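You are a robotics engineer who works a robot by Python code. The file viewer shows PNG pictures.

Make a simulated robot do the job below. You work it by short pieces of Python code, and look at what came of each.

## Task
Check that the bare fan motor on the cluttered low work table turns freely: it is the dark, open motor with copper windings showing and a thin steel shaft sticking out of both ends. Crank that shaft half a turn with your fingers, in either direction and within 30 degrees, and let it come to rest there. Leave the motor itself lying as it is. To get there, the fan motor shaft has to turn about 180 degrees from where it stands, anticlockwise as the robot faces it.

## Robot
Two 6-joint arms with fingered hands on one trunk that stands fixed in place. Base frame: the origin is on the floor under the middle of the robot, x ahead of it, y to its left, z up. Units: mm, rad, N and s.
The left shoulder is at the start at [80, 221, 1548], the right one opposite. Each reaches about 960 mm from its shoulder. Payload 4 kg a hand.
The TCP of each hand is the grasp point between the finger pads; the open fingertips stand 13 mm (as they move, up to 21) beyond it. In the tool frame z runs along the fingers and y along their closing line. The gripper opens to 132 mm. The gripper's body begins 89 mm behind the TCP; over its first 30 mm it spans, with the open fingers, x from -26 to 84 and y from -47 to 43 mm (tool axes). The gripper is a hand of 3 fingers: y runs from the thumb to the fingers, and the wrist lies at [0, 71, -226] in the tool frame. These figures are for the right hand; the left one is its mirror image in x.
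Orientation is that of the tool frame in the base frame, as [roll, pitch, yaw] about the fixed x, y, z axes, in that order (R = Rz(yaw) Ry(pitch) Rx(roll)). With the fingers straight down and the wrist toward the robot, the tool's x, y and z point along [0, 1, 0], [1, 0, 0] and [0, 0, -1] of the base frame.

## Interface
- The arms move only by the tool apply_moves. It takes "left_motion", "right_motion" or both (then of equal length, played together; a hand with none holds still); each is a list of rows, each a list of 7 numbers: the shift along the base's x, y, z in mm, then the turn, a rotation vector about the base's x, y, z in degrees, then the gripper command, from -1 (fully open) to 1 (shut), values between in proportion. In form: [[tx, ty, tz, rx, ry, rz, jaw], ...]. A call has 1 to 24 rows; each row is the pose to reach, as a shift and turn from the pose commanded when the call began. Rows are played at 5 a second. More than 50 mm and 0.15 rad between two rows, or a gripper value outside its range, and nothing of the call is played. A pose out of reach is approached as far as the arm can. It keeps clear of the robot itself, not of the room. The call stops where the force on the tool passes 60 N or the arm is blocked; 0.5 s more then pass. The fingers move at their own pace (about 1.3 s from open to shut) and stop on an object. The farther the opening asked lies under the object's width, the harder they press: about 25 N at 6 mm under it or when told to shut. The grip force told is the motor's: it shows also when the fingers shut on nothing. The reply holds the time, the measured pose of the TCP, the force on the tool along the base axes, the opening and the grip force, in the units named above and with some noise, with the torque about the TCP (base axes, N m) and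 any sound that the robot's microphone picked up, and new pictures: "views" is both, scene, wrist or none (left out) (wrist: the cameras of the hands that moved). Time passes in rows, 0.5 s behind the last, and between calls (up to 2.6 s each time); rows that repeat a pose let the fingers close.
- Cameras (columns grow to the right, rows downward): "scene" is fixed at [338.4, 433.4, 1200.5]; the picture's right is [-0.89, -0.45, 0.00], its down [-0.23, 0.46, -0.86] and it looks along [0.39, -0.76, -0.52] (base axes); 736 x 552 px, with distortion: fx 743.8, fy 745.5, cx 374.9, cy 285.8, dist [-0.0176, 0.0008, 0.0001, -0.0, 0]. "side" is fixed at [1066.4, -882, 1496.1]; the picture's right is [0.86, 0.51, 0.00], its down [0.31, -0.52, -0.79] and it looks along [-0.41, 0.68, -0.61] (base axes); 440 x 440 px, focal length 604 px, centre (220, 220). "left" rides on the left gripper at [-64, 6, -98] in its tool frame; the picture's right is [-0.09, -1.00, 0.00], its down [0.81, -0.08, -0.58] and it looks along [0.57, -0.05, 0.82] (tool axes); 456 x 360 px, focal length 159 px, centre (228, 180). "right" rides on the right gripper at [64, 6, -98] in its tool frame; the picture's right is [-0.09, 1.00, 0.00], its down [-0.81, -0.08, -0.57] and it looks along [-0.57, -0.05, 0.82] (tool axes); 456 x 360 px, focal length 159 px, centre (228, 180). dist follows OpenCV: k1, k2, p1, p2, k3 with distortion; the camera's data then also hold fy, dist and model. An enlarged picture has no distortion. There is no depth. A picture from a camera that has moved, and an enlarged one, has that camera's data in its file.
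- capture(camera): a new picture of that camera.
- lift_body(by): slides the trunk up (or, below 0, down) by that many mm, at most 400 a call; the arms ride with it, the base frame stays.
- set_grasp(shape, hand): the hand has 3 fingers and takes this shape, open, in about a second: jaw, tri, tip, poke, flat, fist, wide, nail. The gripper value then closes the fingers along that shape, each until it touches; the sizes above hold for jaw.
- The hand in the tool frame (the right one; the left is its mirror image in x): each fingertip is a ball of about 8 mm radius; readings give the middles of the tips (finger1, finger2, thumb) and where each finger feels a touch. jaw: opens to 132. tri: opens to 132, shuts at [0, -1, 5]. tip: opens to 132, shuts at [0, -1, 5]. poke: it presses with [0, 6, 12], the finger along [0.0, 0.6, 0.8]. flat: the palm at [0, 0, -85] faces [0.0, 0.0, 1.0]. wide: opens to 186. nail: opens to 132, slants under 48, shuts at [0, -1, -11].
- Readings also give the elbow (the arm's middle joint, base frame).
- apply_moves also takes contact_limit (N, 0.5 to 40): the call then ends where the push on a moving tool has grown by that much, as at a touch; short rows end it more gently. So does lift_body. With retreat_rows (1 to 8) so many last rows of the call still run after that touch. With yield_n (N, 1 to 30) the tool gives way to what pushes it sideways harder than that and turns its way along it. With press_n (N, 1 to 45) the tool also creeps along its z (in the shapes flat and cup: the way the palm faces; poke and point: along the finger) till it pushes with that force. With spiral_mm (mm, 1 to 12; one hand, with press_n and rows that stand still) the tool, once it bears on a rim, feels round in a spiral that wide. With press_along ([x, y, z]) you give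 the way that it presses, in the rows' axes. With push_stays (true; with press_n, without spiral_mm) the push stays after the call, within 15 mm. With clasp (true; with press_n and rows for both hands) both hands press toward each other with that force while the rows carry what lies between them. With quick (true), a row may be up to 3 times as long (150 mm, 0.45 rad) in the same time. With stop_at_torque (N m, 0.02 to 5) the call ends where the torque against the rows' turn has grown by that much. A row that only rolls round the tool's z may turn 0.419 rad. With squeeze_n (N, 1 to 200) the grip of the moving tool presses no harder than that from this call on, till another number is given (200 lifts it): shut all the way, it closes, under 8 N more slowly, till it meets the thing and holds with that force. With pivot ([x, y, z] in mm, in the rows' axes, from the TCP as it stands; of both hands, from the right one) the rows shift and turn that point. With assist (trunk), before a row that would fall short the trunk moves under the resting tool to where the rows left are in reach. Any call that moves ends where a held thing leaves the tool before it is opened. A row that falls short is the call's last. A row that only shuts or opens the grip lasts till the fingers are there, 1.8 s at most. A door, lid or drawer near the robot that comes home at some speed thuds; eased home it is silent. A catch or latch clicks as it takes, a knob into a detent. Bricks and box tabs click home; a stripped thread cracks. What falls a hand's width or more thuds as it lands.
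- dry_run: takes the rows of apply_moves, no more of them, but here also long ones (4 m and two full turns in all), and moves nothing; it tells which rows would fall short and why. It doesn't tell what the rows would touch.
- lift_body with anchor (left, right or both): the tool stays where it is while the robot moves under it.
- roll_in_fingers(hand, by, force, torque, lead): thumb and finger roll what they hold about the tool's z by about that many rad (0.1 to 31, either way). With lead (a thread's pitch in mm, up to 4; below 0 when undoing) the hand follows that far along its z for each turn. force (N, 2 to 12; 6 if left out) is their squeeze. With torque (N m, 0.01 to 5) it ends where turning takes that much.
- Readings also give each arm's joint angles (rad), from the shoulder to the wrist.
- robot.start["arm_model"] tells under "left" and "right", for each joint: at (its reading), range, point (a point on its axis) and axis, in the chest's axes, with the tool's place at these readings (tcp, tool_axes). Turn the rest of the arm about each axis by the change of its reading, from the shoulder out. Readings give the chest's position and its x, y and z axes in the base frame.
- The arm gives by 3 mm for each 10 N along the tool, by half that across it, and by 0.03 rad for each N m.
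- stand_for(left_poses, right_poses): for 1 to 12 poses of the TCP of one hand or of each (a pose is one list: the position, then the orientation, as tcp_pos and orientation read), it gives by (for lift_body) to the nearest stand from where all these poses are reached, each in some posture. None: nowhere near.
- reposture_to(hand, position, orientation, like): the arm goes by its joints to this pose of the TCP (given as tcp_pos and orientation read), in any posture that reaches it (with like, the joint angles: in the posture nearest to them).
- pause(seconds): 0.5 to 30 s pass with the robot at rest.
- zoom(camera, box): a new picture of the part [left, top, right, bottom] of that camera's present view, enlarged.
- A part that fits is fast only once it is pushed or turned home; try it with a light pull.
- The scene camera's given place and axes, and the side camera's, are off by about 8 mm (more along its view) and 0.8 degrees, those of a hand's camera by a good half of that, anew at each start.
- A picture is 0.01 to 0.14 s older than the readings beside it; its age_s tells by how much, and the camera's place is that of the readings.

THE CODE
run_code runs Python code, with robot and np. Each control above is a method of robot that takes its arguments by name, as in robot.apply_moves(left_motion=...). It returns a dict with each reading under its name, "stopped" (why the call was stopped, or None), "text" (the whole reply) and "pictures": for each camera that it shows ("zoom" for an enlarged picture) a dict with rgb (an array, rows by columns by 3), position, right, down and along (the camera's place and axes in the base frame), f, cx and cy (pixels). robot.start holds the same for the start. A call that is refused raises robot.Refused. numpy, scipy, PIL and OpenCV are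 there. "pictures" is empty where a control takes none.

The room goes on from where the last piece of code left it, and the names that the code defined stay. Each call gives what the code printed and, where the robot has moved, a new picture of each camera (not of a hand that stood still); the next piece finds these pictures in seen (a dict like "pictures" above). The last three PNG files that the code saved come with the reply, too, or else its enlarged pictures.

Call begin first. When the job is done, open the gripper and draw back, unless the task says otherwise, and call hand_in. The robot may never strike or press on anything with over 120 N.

Request:
begin()

```text
The code runs in /workdir/runs/start0.
t: 0.0
left_tcp_pos: [410.4, 61.8, 846.8]
left_orientation: [-3.139, -0.002, 1.571]
left_contact_force: [0.3, 0.3, -0.2]
left_ft_torque: [-0.01, 0.01, -0.04]
left_grip_width: 131.9
left_grasp_force: 0.0
left_shape: jaw
left_fingertips: [[-12.2, 74.2, 4.9], [11.8, 74.0, 4.3], [-0.2, -74.3, 4.1]]
left_joint angles: [-0.379, 0.182, 0.0, 1.166, 0.264, -1.995, 0.407]
left_elbow: [177.2, 182.1, 1184.9]
right_tcp_pos: [448.0, -316.7, 838.9]
right_orientation: [-3.141, -0.001, 1.573]
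right_contact_force: [0.6, 0.1, 0.2]
right_ft_torque: [0.02, 0.01, 0.01]
right_grip_width: 131.6
right_grasp_force: 0.0
right_shape: jaw
right_fingertips: [[11.4, 73.7, 5.3], [-13.2, 73.9, 4.3], [0.5, -75.1, 4.3]]
right_joint angles: [0.215, 0.243, 0.0, 1.061, -0.148, -1.986, -0.225]
right_elbow: [205.6, -247.4, 1192.4]
trunk travel left (down, up): [-800.0, 40.0]
chest position: [2.2, 0.3, 1547.8]
chest axes: [[1.0, 0.0, -0.0022], [0.0, 1.0, 0.0006], [0.0022, -0.0006, 1.0]]
at 0 s; pictures: scene, right, left, side
```

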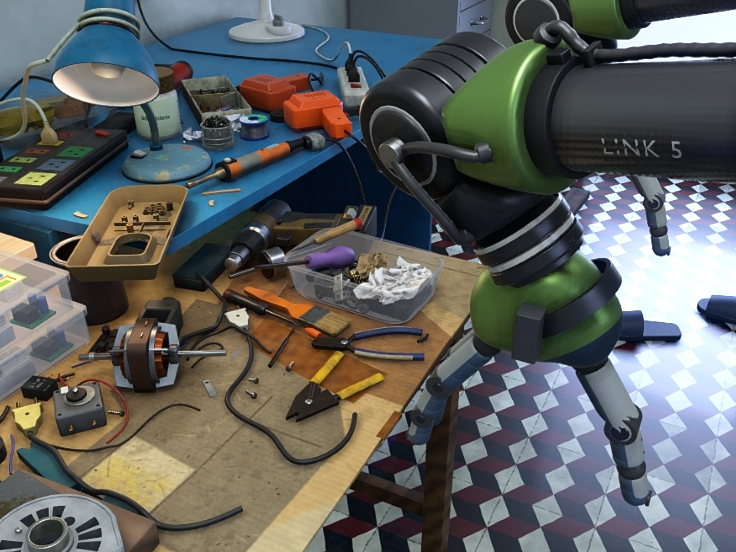

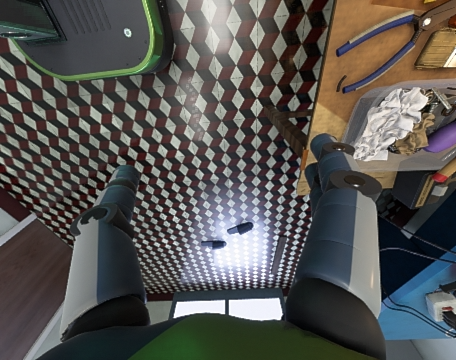

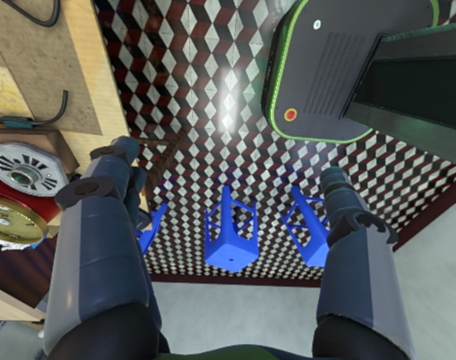

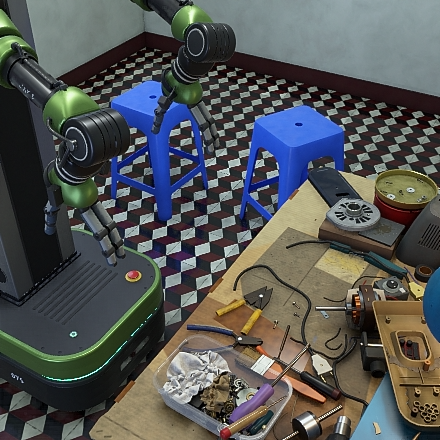

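```python
from PIL import Image
print(robot.start.keys())
for k,v in robot.start['pictures'].items():
    print(k,{a:(b if a!='rgb' else b.shape) for a,b in v.items()})
print(robot.start['arm_model'])
z1=robot.zoom(camera='scene',box=[70,280,250,415])
z2=robot.zoom(camera='side',box=[300,260,410,370])
for z in (z1,z2):
    print({a:(b if a!='rgb' else b.shape) for a,b in z['pictures']['zoom'].items()})
```

```text
dict_keys(['stopped', 'text', 't', 'left_tcp_pos', 'left_orientation', 'left_contact_force', 'left_ft_torque', 'left_grip_width', 'left_grasp_force', 'left_shape', 'left_fingertips', 'left_joint angles', 'left_elbow', 'right_tcp_pos', 'right_orientation', 'right_contact_force', 'right_ft_torque', 'right_grip_width', 'right_grasp_force', 'right_shape', 'right_fingertips', 'right_joint angles', 'right_elbow', 'trunk travel left (down, up)', 'chest position', 'chest axes', 'pictures', 'arm_model'])
scene {'position': array([ 338.4,  433.4, 1200.5]), 'right': array([-0.8921, -0.4518,  0.    ]), 'down': array([-0.2331,  0.4602, -0.8567]), 'along': array([ 0.3871, -0.7643, -0.5158]), 'f': 743.8, 'cx': 374.9, 'cy': 285.8, 'fy': 745.5, 'dist': array([-0.0176,  0.0008,  0.0001, -0.    ,  0.    ]), 'model': 'radial', 'age_s': 0.078, 'rgb': (552, 736, 3)}
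right {'position': array([ 455. , -253. ,  936.7]), 'right': array([ 0.9958, -0.0919, -0.0024]), 'down': array([-0.0738, -0.8151,  0.5747]), 'along': array([-0.0548, -0.572 , -0.8184]), 'f': 158.7, 'cx': 228.0, 'cy': 180.0, 'age_s': 0.073, 'rgb': (360, 456, 3)}
left {'position': array([415.9,  -2.6, 944.8]), 'right': array([-0.9956, -0.0936, -0.0011]), 'down': array([-0.0772,  0.8136,  0.5763]), 'along': array([-0.053 ,  0.5738, -0.8173]), 'f': 158.7, 'cx': 228.0, 'cy': 180.0, 'age_s': 0.082, 'rgb': (360, 456, 3)}
side {'position': array([1066.4, -882. , 1496.1]), 'right': array([0.8588, 0.5124, 0.    ]), 'down': array([ 0.3117, -0.5224, -0.7937]), 'along': array([-0.4067,  0.6816, -0.6083]), 'f': 604.4, 'cx': 220.0, 'cy': 220.0, 'age_s': 0.075, 'rgb': (440, 440, 3)}
{'left': {'at': [-0.37909, 0.18186, 0.0, 1.1664, 0.26372, -1.99578, 0.40719], 'range': [[-1.8675, 1.8675], [-1.15192, 2.16421], [0.0, 0.0], [0.03491, 2.56563], [-2.86234, 2.86234], [-2.00713, 2.00713], [-3.00197, 3.00197]], 'point': [[76.3, 221.8, 103.8], [76.5, 221.8, 0.2], [95.7, 214.2, -110.4], [175.0, 182.6, -361.5], [266.5, 146.2, -422.5], [477.4, 62.2, -473.3], [432.5, 62.2, -527.1]], 'axis': [[-0.0022, 0.0006, 1.0], [-0.37, -0.929, -0.0003], [0.0, 0.0, 0.0], [-0.37, -0.929, -0.0003], [-0.9066, 0.361, 0.2186], [-0.3043, -0.9181, 0.2541], [0.6401, 0.0004, 0.7683]], 'slides': [False, False, False, False, False, False, False], 'tcp': [407.4, 62.1, -699.2], 'tool_axes': [[0.0001, 1.0, -0.0006], [1.0, -0.0001, 0.0035], [0.0035, -0.0006, -1.0]]}, 'right': {'at': [0.2138, 0.2433, 0.0, 1.06064, -0.14923, -1.98549, -0.22532], 'range': [[-1.8675, 1.8675], [-1.15192, 2.16421], [0.0, 0.0], [0.03491, 2.56563], [-2.86234, 2.86234], [-2.00713, 2.00713], [-3.00197, 3.00197]], 'point': [[76.3, -219.8, 104.1], [76.5, -219.9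, 0.4], [103.3, -225.7, -108.7], [201.6, -247.1, -354.1], [295.1, -267.4, -419.3], [514.5, -315.1, -480.1], [469.7, -315.1, -533.9]], 'axis': [[0.0022, -0.0006, -1.0], [-0.2122, -0.9772, 0.0001], [0.0, 0.0, 0.0], [-0.2122, -0.9772, 0.0001], [0.9432, -0.2049, -0.2615], [-0.1719, -0.9746, 0.1436], [-0.6401, -0.0003, -0.7683]], 'slides': [False, False, False, False, False, False, False], 'tcp': [444.6, -315.2, -706.0], 'tool_axes': [[0.0002, 1.0, -0.0006], [1.0, -0.0002, 0.0035], [0.0035, -0.0006, -1.0]]}}
{'position': array([ 338.4,  433.4, 1200.5]), 'right': array([-0.8921, -0.4518,  0.    ]), 'down': array([-0.2331,  0.4602, -0.8567]), 'along': array([ 0.3871, -0.7643, -0.5158]), 'f': 3025.2, 'cx': 1244.1, 'cy': 23.9, 'age_s': 0.078, 'rgb': (550, 736, 3)}
{'position': array([1066.4, -882. , 1496.1]), 'right': array([0.8588, 0.5124, 0.    ]), 'down': array([ 0.3117, -0.5224, -0.7937]), 'along': array([-0.4067,  0.6816, -0.6083]), 'f': 2417.8, 'cx': -320.0, 'cy': -160.0, 'age_s': 0.075, 'rgb': (440, 440, 3)}
at 0 s; pictures: 002_zoom.png, 003_zoom.png
```

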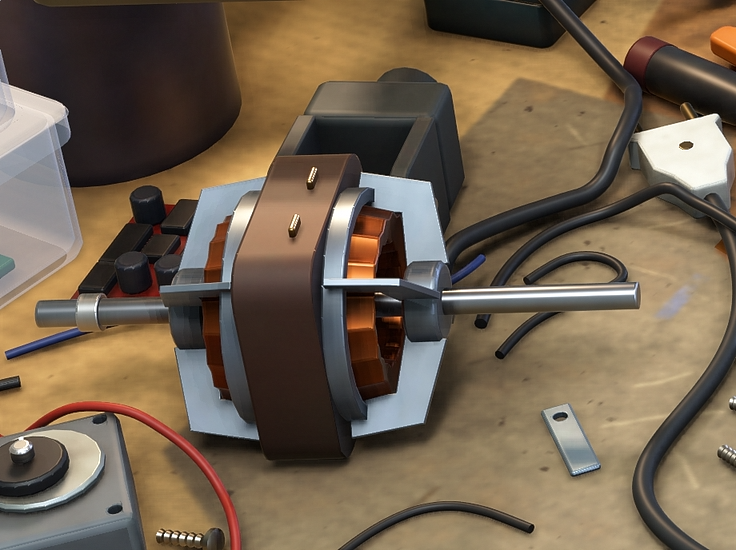

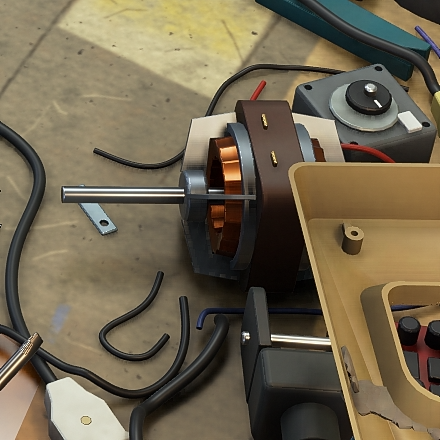

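```python
def ray(c,u,v):
    d=np.array(c['along'])+np.array(c['right'])*(u-c['cx'])/c['f']+np.array(c['down'])*(v-c['cy'])/c.get('fy',c['f'])
    return np.array(c['position'],float),d/np.linalg.norm(d)
def tri(*rs):
    A=np.zeros((3,3));b=np.zeros(3)
    for p,d in rs:
        M=np.eye(3)-np.outer(d,d);A+=M;b+=M@p
    x=np.linalg.solve(A,b)
    return x,[round(float(np.linalg.norm(np.cross(x-p,d))),1) for p,d in rs]
def proj(c,P):
    d=np.array(P)-c['position'];z=d@c['along']
    return c['cx']+c['f']*(d@c['right'])/z,c['cy']+c.get('fy',c['f'])*(d@c['down'])/z
a=z1['pictures']['zoom'];b=z2['pictures']['zoom']
for n,p,q in [('tip',(638,295),(63,194)),('base',(445,300),(185,195)),('pin1',(312,178),(274,157)),('pin2',(294,225),(265,120)),('platehole',(561,415),(104,223)),('plug',(686,145),(86,421)),('wire',(532,528),(96,151)),('knob',(22,447),(371,89))]:
    print(n,tri(ray(a,*p),ray(b,*q)))
```

```text
tip (array([ 813.46725353, -115.6066036 ,  685.76746422]), [1.6, 1.6])
base (array([861.82801117, -88.28712755, 686.10471082]), [2.3, 2.3])
pin1 (array([896.73901479, -80.84801876, 722.10119976]), [2.0, 2.0])
pin2 (array([885.04529903, -60.44868526, 722.28914336]), [2.1, 2.1])
platehole (array([827.79043568, -92.53306378, 653.35194056]), [1.7, 1.7])
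plug (array([ 869.72655231, -213.51911494,  663.07163194]), [1.4, 1.4])
wire (array([804.98289795, -49.49941499, 652.69211162]), [2.1, 2.1])
knob (array([914.19308822,  19.03963382, 691.04501819]), [2.3, 2.3])
at 0 s; pictures: none, as the robot has not moved
```

```python
z3=robot.zoom(camera='scene',box=[72,325,132,385])
z4=robot.zoom(camera='scene',box=[145,320,235,385])
z5=robot.zoom(camera='side',box=[308,278,372,342])
def on_z(c,u,v,z):
    p,d=ray(c,u,v);return p+d*(z-p[2])/d[2]
sc=robot.start['pictures']['scene'];sd=robot.start['pictures']['side']
for n,uv in [('edge1',(470,320)),('edge2',(290,545)),('corner',(485,262)),('box1',(405,322)),('box2',(290,295)),('plier',(420,355)),('yel',(380,378)),('wire',(300,462)),('wire2',(228,400)),('wire3',(250,355))]:
    print(n,on_z(sc,*uv,652).round())
print('rear',on_z(a,37,313,686))
```

```text
edge1 [ 598. -358.  652.]
edge2 [613.  61. 652.]
corner [ 633. -516.  652.]
box1 [ 673. -315.  652.]
box2 [ 845. -303.  652.]
plier [ 625. -257.  652.]
yel [ 649. -193.  652.]
wire [661. -32. 652.]
wire2 [786. -79. 652.]
wire3 [ 813. -162.  652.]
rear [958.88331305 -31.49553866 686.        ]
at 0 s; pictures: 004_zoom.png, 005_zoom.png, 006_zoom.png
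```

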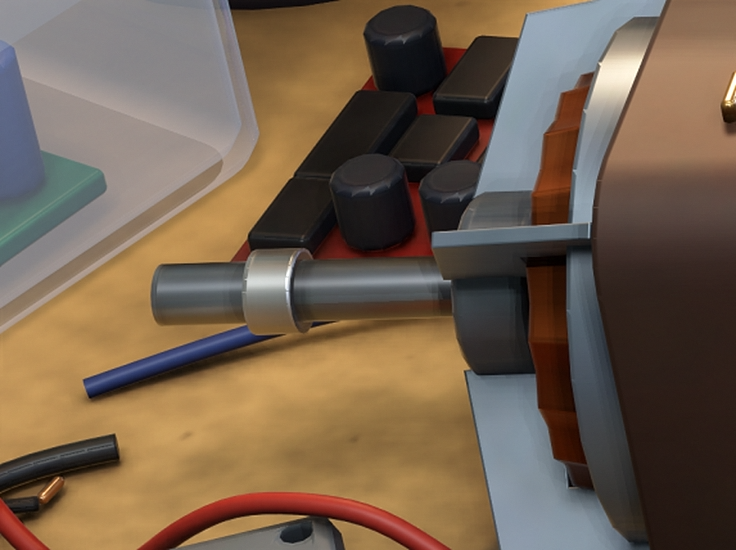

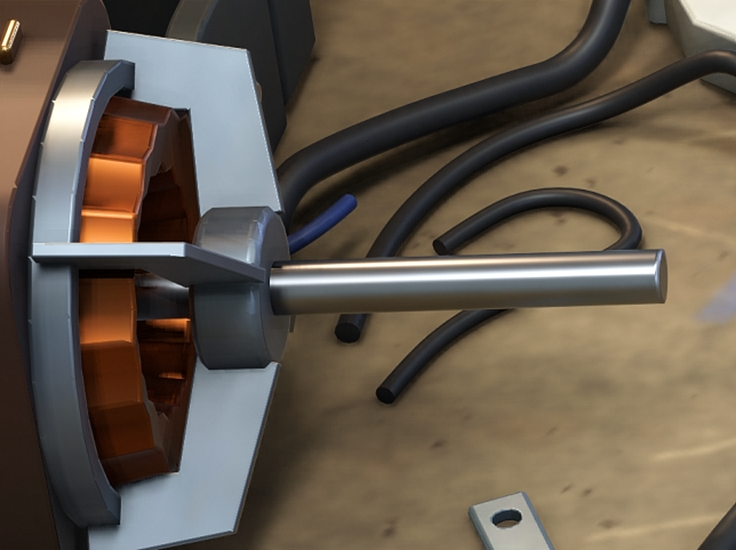

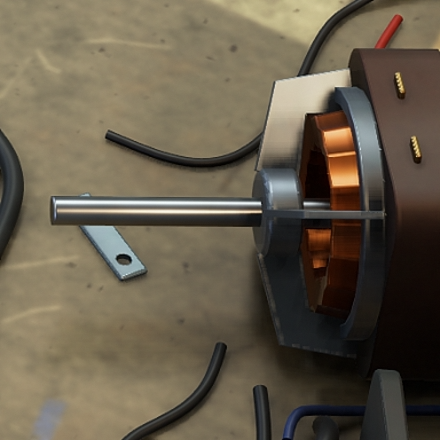

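```python
from scipy.spatial.transform import Rotation as Rot
from scipy.optimize import least_squares
AM=robot.start['arm_model']
def fk(hand,q,chest):
    m=AM[hand];R=np.eye(3);t=np.zeros(3);pts=[]
    for i in range(7):
        ax=np.array(m['axis'][i]);p=np.array(m['point'][i])
        pts.append(R@p+t+chest)
        if np.linalg.norm(ax)<.5: continue
        Ri=Rot.from_rotvec(ax/np.linalg.norm(ax)*(q[i]-m['at'][i])).as_matrix()
        t=t+R@(p-Ri@p);R=R@Ri
    return R@np.array(m['tcp'])+t+chest,R@np.array(m['tool_axes']).T,pts
def ik(hand,P,Rm,chest,q0):
    rg=np.array(AM[hand]['range']);idx=[0,1,3,4,5,6]
    def f(x):
        q=np.zeros(7);q[idx]=x
        p,R,_=fk(hand,q,chest)
        return np.r_[p-P,300*Rot.from_matrix(R@Rm.T).as_rotvec()]
    s=least_squares(f,np.clip(np.array(q0)[idx],rg[idx,0]+1e-3,rg[idx,1]-1e-3),bounds=(rg[idx,0],rg[idx,1]))
    q=np.zeros(7);q[idx]=s.x
    return q,np.linalg.norm(s.fun)
TIP=np.array([813.5,-115.6,685.8]);D=np.array([958.9-813.5,-31.5+115.6,0]);D/=np.linalg.norm(D);print(D)
G=TIP+D*20
def Rg(sx,ang,pitch=0):
    x=sx*D;z=np.array([0,0,-1.]);y=np.cross(z,x)
    R0=np.c_[x,y,z]
    side=np.cross(z,D) # right of the shaft
    Rp=Rot.from_rotvec(side*np.radians(pitch)).as_matrix()
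    return Rot.from_rotvec(-D*np.radians(ang)).as_matrix()@Rp@R0
print(Rg(1,0,20)[:,2],Rg(1,45,0)[:,2])
for hand in('right','left'):
  for sx in(1,-1):
    for pitch in (0,25):
      for dz in(-200,-350,-500):
        ch=np.array([2.2,.3,1547.8+dz]);q=AM[hand]['at'];out=[]
        q,e=ik(hand,G,Rg(sx,0,pitch),ch,q);q00=q
        for ang in(-45,0,45):
            q,e=ik(hand,G,Rg(sx,ang,pitch),ch,q00);out.append((round(e),q[[0,1,3,4,5,6]].round(2).tolist()))
        print(hand,sx,pitch,dz,out)
for n,p,q in [('traycorner',(157,273),(373,301)),('traycorner2',(187,187),(402,420))]:
    print(n,tri(ray(sc,*p),ray(sd,*q)))
```

```text
[0.86563001 0.50068421 0.        ]
[ 0.2960629   0.17124409 -0.93969262] [ 0.3540372  -0.61209285 -0.70710678]
right 1 0 -200 [(238, [0.07, 0.89, 0.21, 1.11, -1.6, 0.83]), (149, [-0.08, 0.93, 0.21, 0.63, -1.26, 0.88]), (117, [-0.27, 0.88, 0.21, -0.02, -0.92, 1.25])]
right 1 0 -350 [(180, [0.08, 1.03, 0.21, 1.18, -1.76, 0.99]), (95, [-0.07, 1.1, 0.21, 0.61, -1.48, 1.0]), (56, [-0.28, 1.06, 0.21, -0.07, -1.16, 1.31])]
right 1 0 -500 [(139, [0.09, 1.19, 0.21, 1.27, -1.9, 1.18]), (63, [-0.07, 1.29, 0.21, 0.62, -1.69, 1.13]), (18, [-0.29, 1.26, 0.21, -0.08, -1.42, 1.33])]
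right 1 25 -200 [(191, [0.1, 0.82, 0.21, 1.34, -1.45, 0.63]), (105, [-0.03, 0.87, 0.21, 0.86, -1.1, 0.52]), (68, [-0.22, 0.82, 0.21, 0.15, -0.66, 0.84])]
right 1 25 -350 [(125, [0.12, 0.97, 0.21, 1.38, -1.61, 0.78]), (40, [-0.02, 1.05, 0.21, 0.82, -1.32, 0.67]), (0, [-0.23, 0.87, 0.49, 0.07, -1.04, 0.96])]
right 1 25 -500 [(77, [0.13, 1.13, 0.21, 1.43, -1.73, 0.97]), (1, [-0.01, 1.25, 0.21, 0.8, -1.53, 0.83]), (0, [-0.23, 0.82, 1.03, 0.06, -1.53, 0.99])]
right -1 0 -200 [(166, [-0.04, 0.93, 0.21, 0.0, -0.9, -1.95]), (117, [-0.23, 0.9, 0.21, -0.84, -0.87, -1.38]), (148, [-0.39, 0.8, 0.21, -1.56, -1.16, -0.93])]
right -1 0 -350 [(112, [-0.03, 1.1, 0.21, 0.04, -1.14, -2.0]), (58, [-0.23, 1.08, 0.21, -0.75, -1.08, -1.56]), (78, [-0.41, 0.95, 0.21, -1.53, -1.29, -1.12])]
right -1 0 -500 [(79, [-0.02, 1.28, 0.21, 0.06, -1.38, -2.02]), (23, [-0.24, 1.28, 0.21, -0.69, -1.29, -1.72]), (27, [-0.42, 1.12, 0.21, -1.5, -1.4, -1.33])]
right -1 25 -200 [(116, [-0.01, 0.86, 0.21, 0.15, -0.67, -1.81]), (68, [-0.19, 0.84, 0.21, -1.02, -0.6, -1.0]), (104, [-0.35, 0.73, 0.21, -1.85, -0.99, -0.55])]
right -1 25 -350 [(52, [0.01, 1.04, 0.21, 0.2, -0.91, -1.86]), (0, [-0.2, 0.92, 0.44, -0.73, -0.86, -1.39]), (22, [-0.38, 0.87, 0.21, -1.77, -1.1, -0.74])]
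right -1 25 -500 [(12, [0.02, 1.24, 0.21, 0.21, -1.17, -1.86]), (0, [-0.2, 0.85, 1.0, -0.56, -1.27, -1.73]), (0, [-0.39, 0.71, 0.94, -1.49, -1.11, -1.38])]
left 1 0 -200 [(332, [-0.55, 0.98, 0.21, -0.7, -1.81, -0.57]), (211, [-0.45, 0.97, 0.21, -0.37, -1.4, -0.48]), (130, [-0.34, 0.88, 0.21, 0.01, -0.89, -0.65])]
left 1 0 -350 [(284, [-0.56, 1.12, 0.21, -0.79, -2.01, -0.7]), (161, [-0.46, 1.13, 0.21, -0.37, -1.62, -0.55]), (65, [-0.33, 1.06, 0.21, 0.04, -1.11, -0.7])]
left 1 0 -500 [(257, [-0.56, 1.32, 0.07, -0.89, -2.01, -0.82]), (132, [-0.46, 1.31, 0.21, -0.39, -1.83, -0.62]), (25, [-0.33, 1.26, 0.21, 0.05, -1.36, -0.72])]
left 1 25 -200 [(298, [-0.62, 0.92, 0.21, -1.0, -1.69, -0.51]), (188, [-0.53, 0.93, 0.21, -0.63, -1.33, -0.21]), (107, [-0.43, 0.85, 0.21, -0.33, -0.79, -0.12])]
left 1 25 -350 [(244, [-0.63, 1.06, 0.21, -1.09, -1.86, -0.65]), (132, [-0.54, 1.09, 0.21, -0.64, -1.53, -0.3]), (34, [-0.44, 1.02, 0.21, -0.29, -0.99, -0.18])]
left 1 25 -500 [(205, [-0.64, 1.21, 0.21, -1.21, -1.99, -0.82]), (97, [-0.55, 1.27, 0.21, -0.66, -1.73, -0.4]), (0, [-0.44, 1.05, 0.59, -0.25, -1.42, -0.3])]
left -1 0 -200 [(237, [-0.47, 0.98, 0.21, 0.03, -0.83, 2.46]), (142, [-0.37, 0.91, 0.21, 0.84, -0.5, 1.83]), (130, [-0.27, 0.78, 0.21, 2.03, -0.73, 0.79])]
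left -1 0 -350 [(188, [-0.48, 1.14, 0.21, -0.01, -1.06, 2.5]), (81, [-0.36, 1.09, 0.21, 0.64, -0.69, 2.08]), (49, [-0.24, 0.92, 0.21, 1.88, -0.78, 1.02])]
left -1 0 -500 [(160, [-0.48, 1.31, 0.21, -0.03, -1.28, 2.51]), (45, [-0.36, 1.28, 0.21, 0.53, -0.9, 2.24]), (0, [-0.22, 0.94, 0.56, 1.52, -0.82, 1.56])]
left -1 25 -200 [(204, [-0.54, 0.93, 0.21, -0.24, -0.7, 2.36]), (115, [-0.45, 0.87, 0.21, 0.64, -0.22, 1.79]), (107, [-0.36, 0.73, 0.21, 2.55, -0.59, 0.16])]
left -1 25 -350 [(149, [-0.56, 1.09, 0.21, -0.27, -0.92, 2.37]), (46, [-0.46, 1.04, 0.21, 0.27, -0.41, 2.18]), (16, [-0.35, 0.87, 0.21, 2.42, -0.56, 0.32])]
left -1 25 -500 [(115, [-0.56, 1.27, 0.21, -0.28, -1.14, 2.34]), (3, [-0.46, 1.25, 0.21, 0.14, -0.66, 2.32]), (0, [-0.35, 0.67, 1.01, 1.2, -0.4, 1.66])]
traycorner (array([ 912.51016505, -124.95394802,  763.11150086]), [3.7, 3.7])
traycorner2 (array([1028.59009712, -328.98834687,  769.2804667 ]), [0.4, 0.4])
at 0 s; pictures: none, as the robot has not moved
```

```python
for sx in (-1,1):
  for pitch in (30,40,50):
    for dz in(-450,-550,-650):
        ch=np.array([2.2,.3,1547.8+dz]);q=AM['right']['at'];out=[]
        q,e=ik('right',G,Rg(sx,0,pitch),ch,q);q00=q
        print(sx,pitch,dz)
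        for ang in(-45,0,45):
            q,e=ik('right',G,Rg(sx,ang,pitch),ch,q00);pts=fk('right',q,ch)[2]
            print('    ',ang,round(e),q[[0,1,3,4,5,6]].round(2).tolist(),'elb',pts[3].round(),'w',pts[5].round(),pts[6].round())
```

```text
-1 30 -450
     -45 11 [0.02, 1.15, 0.21, 0.24, -1.03, -1.84] elb [ 437. -229.  982.] w [ 765. -237.  876.] [ 788. -223.  812.]
     0 0 [-0.19, 0.76, 0.99, -0.56, -1.12, -1.63] elb [ 361. -166.  854.] w [ 698. -101.  881.] [ 743. -126.  835.]
     45 0 [-0.38, 0.67, 0.86, -1.58, -1.03, -1.17] elb [ 323. -124.  827.] w [639.   1. 774.] [695. -42. 773.]
-1 30 -550
     -45 0 [0.03, 1.12, 0.56, 0.22, -1.36, -1.77] elb [ 433. -229.  871.] w [ 777. -238.  874.] [ 800. -224.  809.]
     0 0 [-0.19, 0.83, 1.16, -0.52, -1.32, -1.76] elb [ 377. -163.  774.] w [ 698. -101.  881.] [ 743. -126.  835.]
     45 0 [-0.38, 0.66, 1.15, -1.41, -1.05, -1.51] elb [ 322. -124.  726.] w [639.   1. 774.] [695. -42. 773.]
-1 30 -650
     -45 0 [0.03, 1.2, 0.7, 0.22, -1.57, -1.73] elb [ 442. -229.  798.] w [ 777. -238.  874.] [ 800. -224.  809.]
     0 0 [-0.19, 0.96, 1.23, -0.5, -1.49, -1.85] elb [ 402. -158.  715.] w [ 698. -101.  881.] [ 743. -126.  835.]
     45 0 [-0.38, 0.74, 1.31, -1.28, -1.11, -1.77] elb [ 341. -117.  648.] w [639.   1. 774.] [695. -42. 773.]
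-1 40 -450
     -45 0 [0.03, 0.92, 0.63, 0.26, -1.1, -1.71] elb [ 400. -230.  902.] w [ 741. -241.  858.] [ 773. -226.  797.]
     0 0 [-0.17, 0.65, 1.13, -0.54, -1.0, -1.55] elb [ 333. -176.  823.] w [ 670. -117.  859.] [ 722. -139.  818.]
     45 0 [-0.34, 0.56, 1.0, -1.63, -0.87, -1.05] elb [ 297. -143.  801.] w [619. -29. 758.] [679. -65. 761.]
-1 40 -550
     -45 0 [0.03, 0.93, 0.91, 0.23, -1.38, -1.64] elb [ 402. -230.  804.] w [ 741. -241.  858.] [ 773. -226.  797.]
     0 0 [-0.17, 0.72, 1.31, -0.48, -1.21, -1.68] elb [ 351. -173.  742.] w [ 670. -117.  859.] [ 722. -139.  818.]
     45 0 [-0.34, 0.56, 1.28, -1.39, -0.89, -1.42] elb [ 299. -142.  702.] w [619. -29. 758.] [679. -65. 761.]
-1 40 -650
     -45 0 [0.03, 1.03, 1.01, 0.23, -1.57, -1.59] elb [ 419. -231.  737.] w [ 741. -241.  858.] [ 773. -226.  797.]
     0 0 [-0.17, 0.85, 1.38, -0.46, -1.39, -1.78] elb [ 381. -167.  679.] w [ 670. -117.  859.] [ 722. -139.  818.]
     45 0 [-0.34, 0.65, 1.44, -1.21, -0.95, -1.71] elb [ 321. -135.  622.] w [619. -29. 758.] [679. -65. 761.]
-1 50 -450
     -45 0 [0.03, 0.76, 0.88, 0.25, -1.05, -1.57] elb [ 364. -228.  852.] w [ 707. -238.  838.] [ 747. -224.  782.]
     0 0 [-0.16, 0.56, 1.21, -0.55, -0.84, -1.44] elb [ 307. -184.  801.] w [ 646. -131.  831.] [ 704. -149.  796.]
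     45 0 [-0.3, 0.48, 1.06, -1.76, -0.72, -0.84] elb [ 279. -159.  784.] w [605. -60. 738.] [669. -88. 746.]
-1 50 -550
     -45 0 [0.03, 0.79, 1.11, 0.23, -1.31, -1.5] elb [ 372. -228.  762.] w [ 707. -238.  838.] [ 747. -224.  782.]
     0 0 [-0.16, 0.62, 1.4, -0.46, -1.06, -1.59] elb [ 325. -181.  716.] w [ 646. -131.  831.] [ 704. -149.  796.]
     45 0 [-0.29, 0.49, 1.35, -1.42, -0.71, -1.28] elb [ 280. -159.  685.] w [605. -60. 738.] [669. -88. 746.]
-1 50 -650
     -45 0 [0.03, 0.89, 1.22, 0.22, -1.51, -1.46] elb [ 395. -229.  694.] w [ 707. -238.  838.] [ 747. -224.  782.]
     0 0 [-0.16, 0.74, 1.49, -0.42, -1.26, -1.69] elb [ 358. -176.  648.] w [ 646. -131.  831.] [ 704. -149.  796.]
     45 0 [-0.29, 0.57, 1.52, -1.16, -0.78, -1.63] elb [ 302. -152.  602.] w [605. -60. 738.] [669. -88. 746.]
1 30 -450
     -45 80 [0.13, 1.06, 0.21, 1.45, -1.66, 0.85] elb [ 422. -266.  949.] w [ 735. -308.  812.] [ 735. -238.  807.]
     0 2 [0.0, 1.16, 0.21, 0.86, -1.43, 0.7] elb [ 438. -221.  985.] w [ 766. -223.  882.] [ 767. -171.  835.]
     45 0 [-0.22, 0.74, 1.01, 0.11, -1.38, 0.9] elb [ 354. -159.  848.] w [689. -86. 874.] [713. -73. 809.]
1 30 -550
     -45 53 [0.14, 1.18, 0.21, 1.49, -1.73, 0.98] elb [ 437. -269.  891.] w [ 763. -315.  793.] [ 761. -245.  789.]
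     0 0 [0.01, 1.07, 0.7, 0.85, -1.7, 0.99] elb [ 426. -221.  851.] w [ 769. -223.  881.] [ 769. -171.  835.]
     45 0 [-0.22, 0.81, 1.19, 0.1, -1.62, 0.93] elb [ 370. -156.  767.] w [689. -86. 874.] [713. -73. 809.]
1 30 -650
     -45 35 [0.14, 1.3, 0.21, 1.53, -1.77, 1.12] elb [ 447. -272.  837.] w [ 783. -319.  781.] [ 779. -249.  779.]
     0 0 [0.01, 1.16, 0.8, 0.88, -1.82, 1.15] elb [ 438. -222.  785.] w [ 769. -223.  881.] [ 769. -171.  835.]
     45 0 [-0.22, 0.93, 1.26, 0.11, -1.81, 0.95] elb [ 396. -150.  706.] w [689. -86. 874.] [713. -73. 809.]
1 40 -450
     -45 60 [0.14, 1.02, 0.21, 1.54, -1.61, 0.74] elb [ 416. -268.  937.] w [ 724. -311.  789.] [ 730. -242.  788.]
     0 0 [0.03, 0.91, 0.64, 0.94, -1.48, 0.7] elb [ 399. -229.  900.] w [ 741. -239.  859.] [ 748. -183.  818.]
     45 0 [-0.17, 0.65, 1.13, 0.22, -1.31, 0.73] elb [ 332. -175.  823.] w [ 669. -116.  858.] [698. -96. 797.]
1 40 -550
     -45 31 [0.15, 1.15, 0.21, 1.57, -1.67, 0.87] elb [ 432. -272.  879.] w [ 755. -320.  770.] [ 759. -250.  771.]
     0 0 [0.03, 0.92, 0.92, 0.94, -1.65, 0.93] elb [ 401. -229.  803.] w [ 741. -239.  859.] [ 748. -183.  818.]
     45 0 [-0.17, 0.72, 1.31, 0.21, -1.55, 0.79] elb [ 350. -172.  741.] w [ 669. -116.  858.] [698. -96. 797.]
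1 40 -650
     -45 11 [0.15, 1.28, 0.21, 1.59, -1.71, 1.02] elb [ 445. -275.  826.] w [ 779. -325.  760.] [ 779. -255.  763.]
     0 0 [0.03, 1.02, 1.02, 0.96, -1.77, 1.1] elb [ 419. -230.  737.] w [ 741. -239.  859.] [ 748. -183.  818.]
     45 0 [-0.17, 0.84, 1.38, 0.21, -1.75, 0.83] elb [ 380. -167.  678.] w [ 669. -116.  858.] [698. -96. 797.]
1 50 -450
     -45 43 [0.14, 0.98, 0.21, 1.65, -1.56, 0.61] elb [ 409. -267.  923.] w [ 710. -311.  763.] [ 723. -243.  768.]
     0 0 [0.05, 0.8, 0.78, 1.05, -1.43, 0.58] elb [ 375. -235.  865.] w [ 717. -253.  831.] [ 730. -194.  796.]
     45 0 [-0.13, 0.58, 1.19, 0.35, -1.24, 0.54] elb [ 315. -190.  806.] w [ 655. -147.  838.] [ 687. -120.  782.]
1 50 -550
     -45 11 [0.15, 1.11, 0.21, 1.66, -1.62, 0.74] elb [ 427. -273.  865.] w [ 745. -321.  743.] [ 754. -252.  750.]
     0 0 [0.05, 0.82, 1.04, 1.03, -1.58, 0.82] elb [ 378. -236.  770.] w [ 717. -253.  831.] [ 730. -194.  796.]
     45 0 [-0.13, 0.65, 1.38, 0.33, -1.47, 0.62] elb [ 333. -187.  722.] w [ 655. -147.  838.] [ 687. -120.  782.]
1 50 -650
     -45 0 [0.15, 1.04, 0.63, 1.68, -1.61, 1.1] elb [ 417. -272.  741.] w [ 758. -324.  738.] [ 765. -255.  746.]
     0 0 [0.05, 0.91, 1.16, 1.04, -1.68, 1.01] elb [ 399. -237.  700.] w [ 717. -253.  831.] [ 730. -194.  796.]
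     45 0 [-0.13, 0.77, 1.47, 0.33, -1.68, 0.69] elb [ 365. -183.  656.] w [ 655. -147.  838.] [ 687. -120.  782.]
at 0 s; pictures: none, as the robot has not moved
```

```python
lc=robot.start['pictures']['left']
print('estop',tri(ray(lc,291,115),ray(sd,133,276)))
print('light',tri(ray(lc,317,24),ray(sd,73,334)))
for uv in[(264,100),(272,135),(285,20)]:
    print(on_z(lc,*uv,300).round())
PITCH=35
Rm=Rg(-1,0,PITCH);rpy=Rot.from_matrix(Rm).as_euler('xyz');print(rpy,Rm)
ch=np.array([2.2,.3,1547.8])
q,e=ik('right',np.array([680,-200,860+520]),Rm,ch,[-0.17,0.72,0,1.31,-0.48,-1.21,-1.68]);print(q,e)
print(robot.dry_run(left_motion=[[0,100,0,0,0,0,-1]])['text'])
print(robot.dry_run(left_motion=[[30,120,100,0,-25,0,-1]])['text'])
```

```text
estop (array([149.8610494 , 132.37676524, 257.96521953]), [5.8, 5.8])
light (array([ 156.92320728, -137.58738609,  264.41457858]), [4.2, 4.2])
[276.  80. 300.]
[214. 206. 300.]
[ 263. -132.  300.]
[ 3.14159265  0.61086524 -2.61720364] [[-7.09082596e-01 -5.00684210e-01  4.96504979e-01]
 [-4.10136494e-01  8.65630014e-01  2.87180665e-01]
 [-5.73576436e-01  2.71378088e-17 -8.19152044e-01]]
[-0.03528497  0.67019843  0.          1.99163138 -0.3806017  -1.81374973
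 -2.09159518] 2.4221125484939117e-13
left hand would fall short: row 1 (row 1: joint 5 at its end (1 is at the shoulder); short by 75.0 mm and 0.0 rad; no clear posture reaches the last pose from here; it does with the tool turned by [0.192, -0.192, 0.0] rad about the base axes; with assist the robot looks for a place from which the rows are in reach)
left fingertips at the last pose, as now bent (base frame): [[484.0, 150.0, 842.0], [484.0, 174.0, 842.0], [335.0, 162.0, 843.0]]
left hand would fall short: row 1 (row 1: joint 5 at its end (1 is at the shoulder); short by 131.0 mm and 0.349 rad; another posture of the arm reaches the last pose; with assist the robot looks for a place from which the rows are in reach)
left fingertips at the last pose, as now bent (base frame): [[509.0, 170.0, 974.0], [509.0, 194.0, 974.0], [374.0, 182.0, 912.0]]
at 0 s; pictures: scene, side
```

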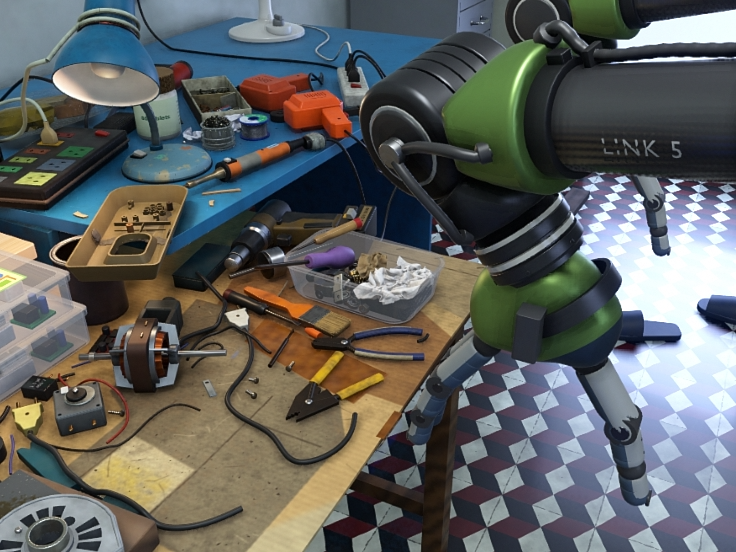

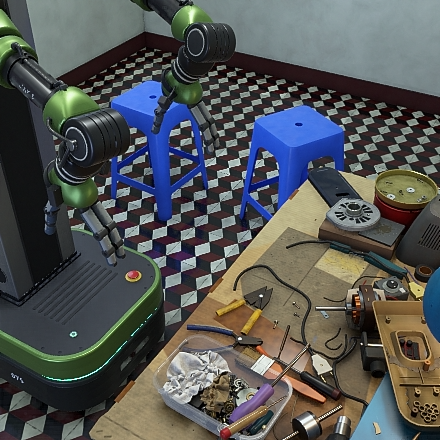

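```python
ql=[0.1,0.12,0,1.22,0.264,-1.9,0.407]
p,R,pts=fk('left',ql,ch);print(p,pts[5])
def show(r,h='right'):
    print('t',r['t'],'stopped',r['stopped'])
    for k in('tcp_pos','orientation','contact_force','ft_torque','grip_width','grasp_force','fingertips','joint angles'):
        print('  ',k,r.get(h+'_'+k))
r=robot.reposture_to(hand='left',position=p.tolist(),orientation=Rot.from_matrix(R).as_euler('xyz').tolist(),like=ql);show(r,'left')
r=robot.reposture_to(hand='right',position=[680,-200,1380],orientation=rpy.tolist(),like=q.tolist());print(r['text'])
```

```text
[442.33169918 231.61487261 835.25499827] [ 484.61576144  262.38547455 1065.89768116]
t 2.5 stopped None
   tcp_pos [442.3, 231.1, 835.6]
   orientation [3.063, 0.029, 2.071]
   contact_force [0.6, -0.2, 0.1]
   ft_torque [0.01, -0.03, -0.03]
   grip_width 131.9
   grasp_force 0.0
   fingertips [[-12.2, 74.2, 4.9], [11.8, 74.0, 4.3], [-0.2, -74.3, 4.1]]
   joint angles [0.105, 0.112, 0.0, 1.236, 0.265, -1.908, 0.401]
t: 6.0
left_tcp_pos: [442.3, 231.2, 835.6]
left_orientation: [3.062, 0.03, 2.072]
left_contact_force: [-0.1, -0.2, 0.0]
left_ft_torque: [0.04, 0.03, -0.01]
left_grip_width: 131.9
left_grasp_force: 0.1
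left_shape: jaw
left_fingertips: [[-12.2, 74.2, 4.9], [11.8, 74.0, 4.3], [-0.2, -74.3, 4.1]]
left_joint angles: [0.105, 0.11, 0.0, 1.239, 0.265, -1.909, 0.401]
left_elbow: [161.1, 229.8, 1177.8]
right_tcp_pos: [680.6, -200.5, 1379.9]
right_orientation: [3.133, 0.607, -2.625]
right_contact_force: [-0.3, 0.1, 0.4]
right_ft_torque: [-0.05, 0.02, 0.01]
right_grip_width: 131.6
right_grasp_force: 0.0
right_shape: jaw
right_fingertips: [[11.4, 73.7, 5.3], [-13.2, 73.9, 4.3], [0.5, -75.1, 4.3]]
right_joint angles: [-0.037, 0.672, 0.0, 2.007, -0.384, -1.833, -2.093]
right_elbow: [341.7, -210.1, 1277.1]
trunk travel left (down, up): [-800.0, 40.0]
chest position: [3.8, 0.6, 1547.0]
chest axes: [[1.0, 0.0, -0.0027], [0.0, 1.0, -0.0001], [0.0027, 0.0001, 1.0]]
at 6 s; pictures: scene, right, left, side
```

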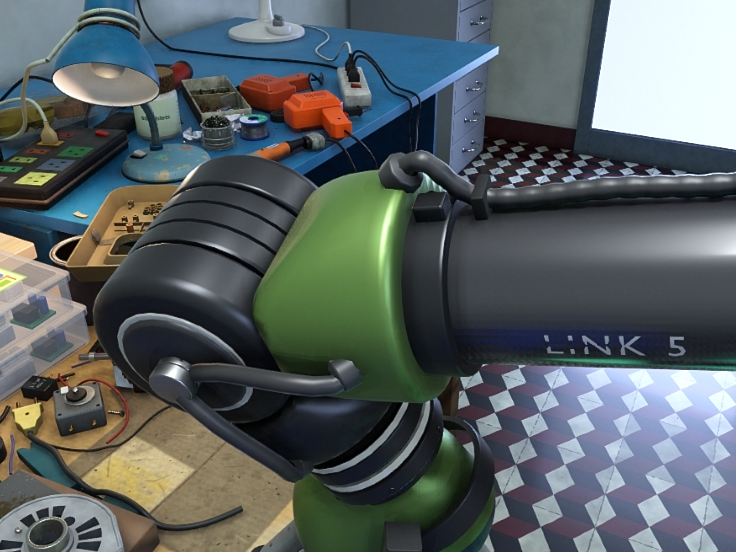

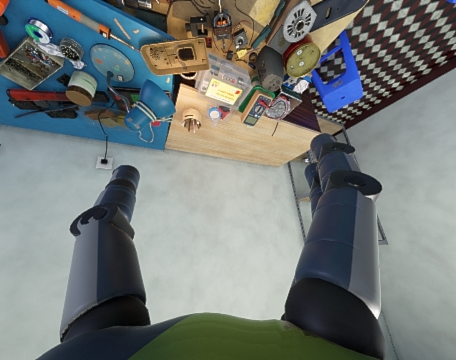

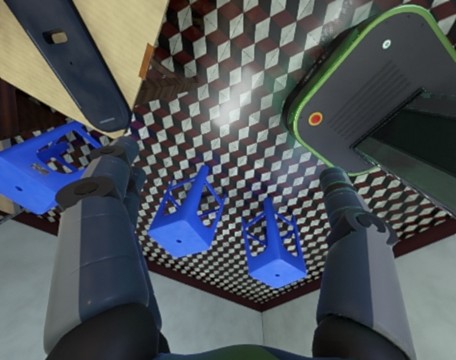

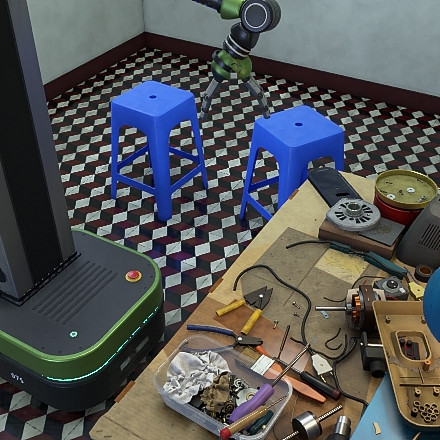

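```python
lc=seen['left']
for uv in[(128,135),(150,60),(170,5),(130,118),(141,75)]:
    print(uv,on_z(lc,*uv,652).round())
for uv in[(305,178),(262,228),(200,300),(310,170)]:
    print(uv,on_z(sd,*uv,652).round())
print('stool',tri(ray(lc,179,240),ray(sd,299,123)),tri(ray(lc,281,273),ray(sd,153,97)))
```

```text
(128, 135) [593. 373. 652.]
(150, 60) [595. 238. 652.]
(170, 5) [592. 168. 652.]
(130, 118) [598. 339. 652.]
(141, 75) [601. 264. 652.]
(305, 178) [597. 323. 652.]
(262, 228) [599.  87. 652.]
(200, 300) [ 600. -177.  652.]
(310, 170) [593. 364. 652.]
stool (array([321.36762844, 910.5896335 , 454.18669869]), [5.8, 5.8]) (array([-167.69614396,  714.61312438,  517.50336463]), [2.8, 2.8])
at 6 s; pictures: none, as the robot has not moved
```

```python
ql=[0.45,0.11,0,1.24,0.264,-1.9,0.407]
p,R,pts=fk('left',ql,ch);print(p,pts[5])
r=robot.reposture_to(hand='left',position=p.tolist(),orientation=Rot.from_matrix(R).as_euler('xyz').tolist(),like=ql);show(r,'left')
r=robot.lift_body(by=-300);show(r);show(r,'left')
```

```text
[416.73360429 355.04693971 837.12064789] [ 443.84060786  397.62970108 1068.16769467]
t 7.4 stopped None
   tcp_pos [417.4, 354.4, 837.0]
   orientation [3.051, 0.032, 2.421]
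   contact_force [0.3, -0.1, 0.1]
   ft_torque [0.0, 0.03, 0.01]
   grip_width 131.9
   grasp_force 0.1
   fingertips [[-12.2, 74.2, 4.9], [11.8, 74.0, 4.3], [-0.2, -74.3, 4.1]]
   joint angles [0.456, 0.101, 0.0, 1.255, 0.264, -1.904, 0.4]
t 11.7 stopped None
   tcp_pos [678.8, -200.1, 1080.2]
   orientation [3.133, 0.607, -2.625]
   contact_force [0.5, -0.4, -0.3]
   ft_torque [-0.03, -0.01, -0.02]
   grip_width 131.6
   grasp_force 0.1
   fingertips [[11.4, 73.7, 5.3], [-13.2, 73.9, 4.3], [0.5, -75.1, 4.3]]
   joint angles [-0.037, 0.668, 0.0, 2.005, -0.384, -1.827, -2.091]
t 11.7 stopped None
   tcp_pos [415.9, 355.6, 537.6]
   orientation [3.048, 0.034, 2.42]
   contact_force [0.0, 0.1, -0.7]
   ft_torque [0.03, -0.02, 0.01]
   grip_width 131.9
   grasp_force 0.0
   fingertips [[-12.2, 74.2, 4.9], [11.8, 74.0, 4.3], [-0.2, -74.3, 4.1]]
   joint angles [0.454, 0.105, 0.0, 1.248, 0.262, -1.899, 0.4]
at 12 s; pictures: scene, right, left, side
```

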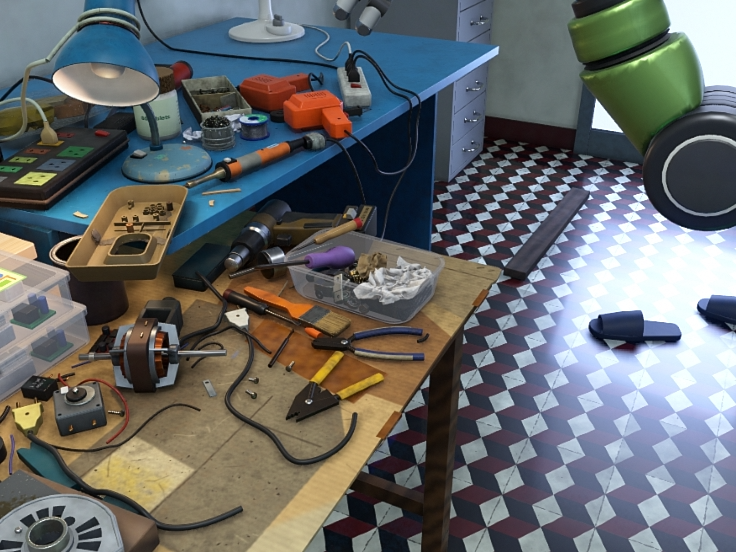

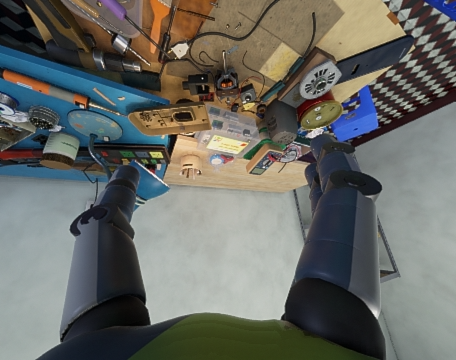

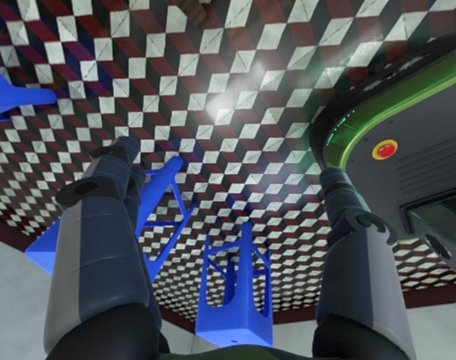

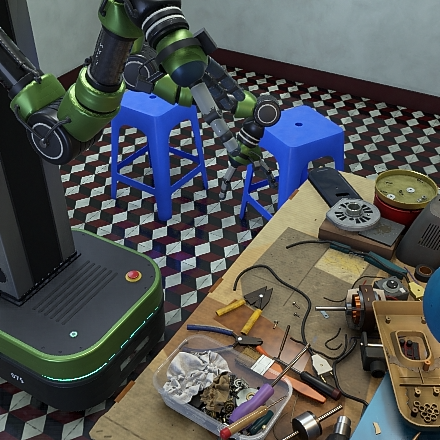

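```python
r=robot.lift_body(by=-220);show(r);show(r,'left')
r=robot.set_grasp(shape='tip',hand='right');show(r)
for j in (0.3,0.6,0.7,0.8,0.9,1.0,0.7):
    r=robot.apply_moves(right_motion=[[0,0,0,0,0,0,j]]*2)
    print(j,r['right_grip_width'],r['right_grasp_force'],r['right_fingertips'])
```

```text
t 14.9 stopped None
   tcp_pos [679.9, -200.2, 861.7]
   orientation [3.133, 0.607, -2.625]
   contact_force [0.1, -1.1, -0.6]
   ft_torque [-0.01, -0.02, 0.0]
   grip_width 131.6
   grasp_force 0.2
   fingertips [[11.4, 73.7, 5.3], [-13.2, 73.9, 4.3], [0.5, -75.1, 4.3]]
   joint angles [-0.037, 0.674, 0.0, 2.004, -0.384, -1.831, -2.093]
t 14.9 stopped None
   tcp_pos [416.1, 355.3, 317.4]
   orientation [3.048, 0.034, 2.42]
   contact_force [-0.6, -0.1, -0.9]
   ft_torque [0.03, 0.03, 0.0]
   grip_width 131.9
   grasp_force 0.1
   fingertips [[-12.2, 74.2, 4.9], [11.8, 74.0, 4.3], [-0.2, -74.3, 4.1]]
   joint angles [0.454, 0.105, 0.0, 1.253, 0.264, -1.904, 0.403]
t 15.8 stopped None
   tcp_pos [678.7, -200.6, 861.4]
   orientation [3.133, 0.607, -2.625]
   contact_force [-0.1, -0.1, 0.0]
   ft_torque [-0.03, -0.01, 0.0]
   grip_width 131.6
   grasp_force 0.0
   fingertips [[11.4, 73.7, 5.3], [-13.2, 73.9, 4.3], [0.5, -75.1, 4.3]]
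   joint angles [-0.037, 0.674, 0.0, 2.004, -0.384, -1.829, -2.093]
0.3 45.0 0.0 [[12.8, 31.3, 4.9], [-12.1, 31.4, 5.2], [0.4, -31.9, 4.4]]
0.6 25.9 0.0 [[12.2, 21.0, 5.8], [-11.7, 21.0, 4.8], [0.2, -22.2, 3.8]]
0.7 19.0 0.0 [[12.9, 16.7, 4.3], [-12.6, 17.0, 4.9], [-0.5, -18.6, 4.2]]
0.8 12.6 0.0 [[12.5, 12.6, 4.6], [-11.4, 13.0, 4.9], [0.2, -14.0, 3.5]]
0.9 6.4 0.1 [[12.4, 7.6, 3.8], [-12.6, 7.0, 4.0], [-0.3, -7.0, 1.5]]
1.0 0.0 24.9 [[12.5, 1.4, 2.4], [-12.3, 0.9, 2.0], [0.3, -2.0, 0.5]]
0.7 19.4 0.1 [[12.5, 17.9, 4.4], [-11.7, 17.7, 5.5], [0.4, -19.5, 4.3]]
at 25 s; pictures: scene, right, left, side
```

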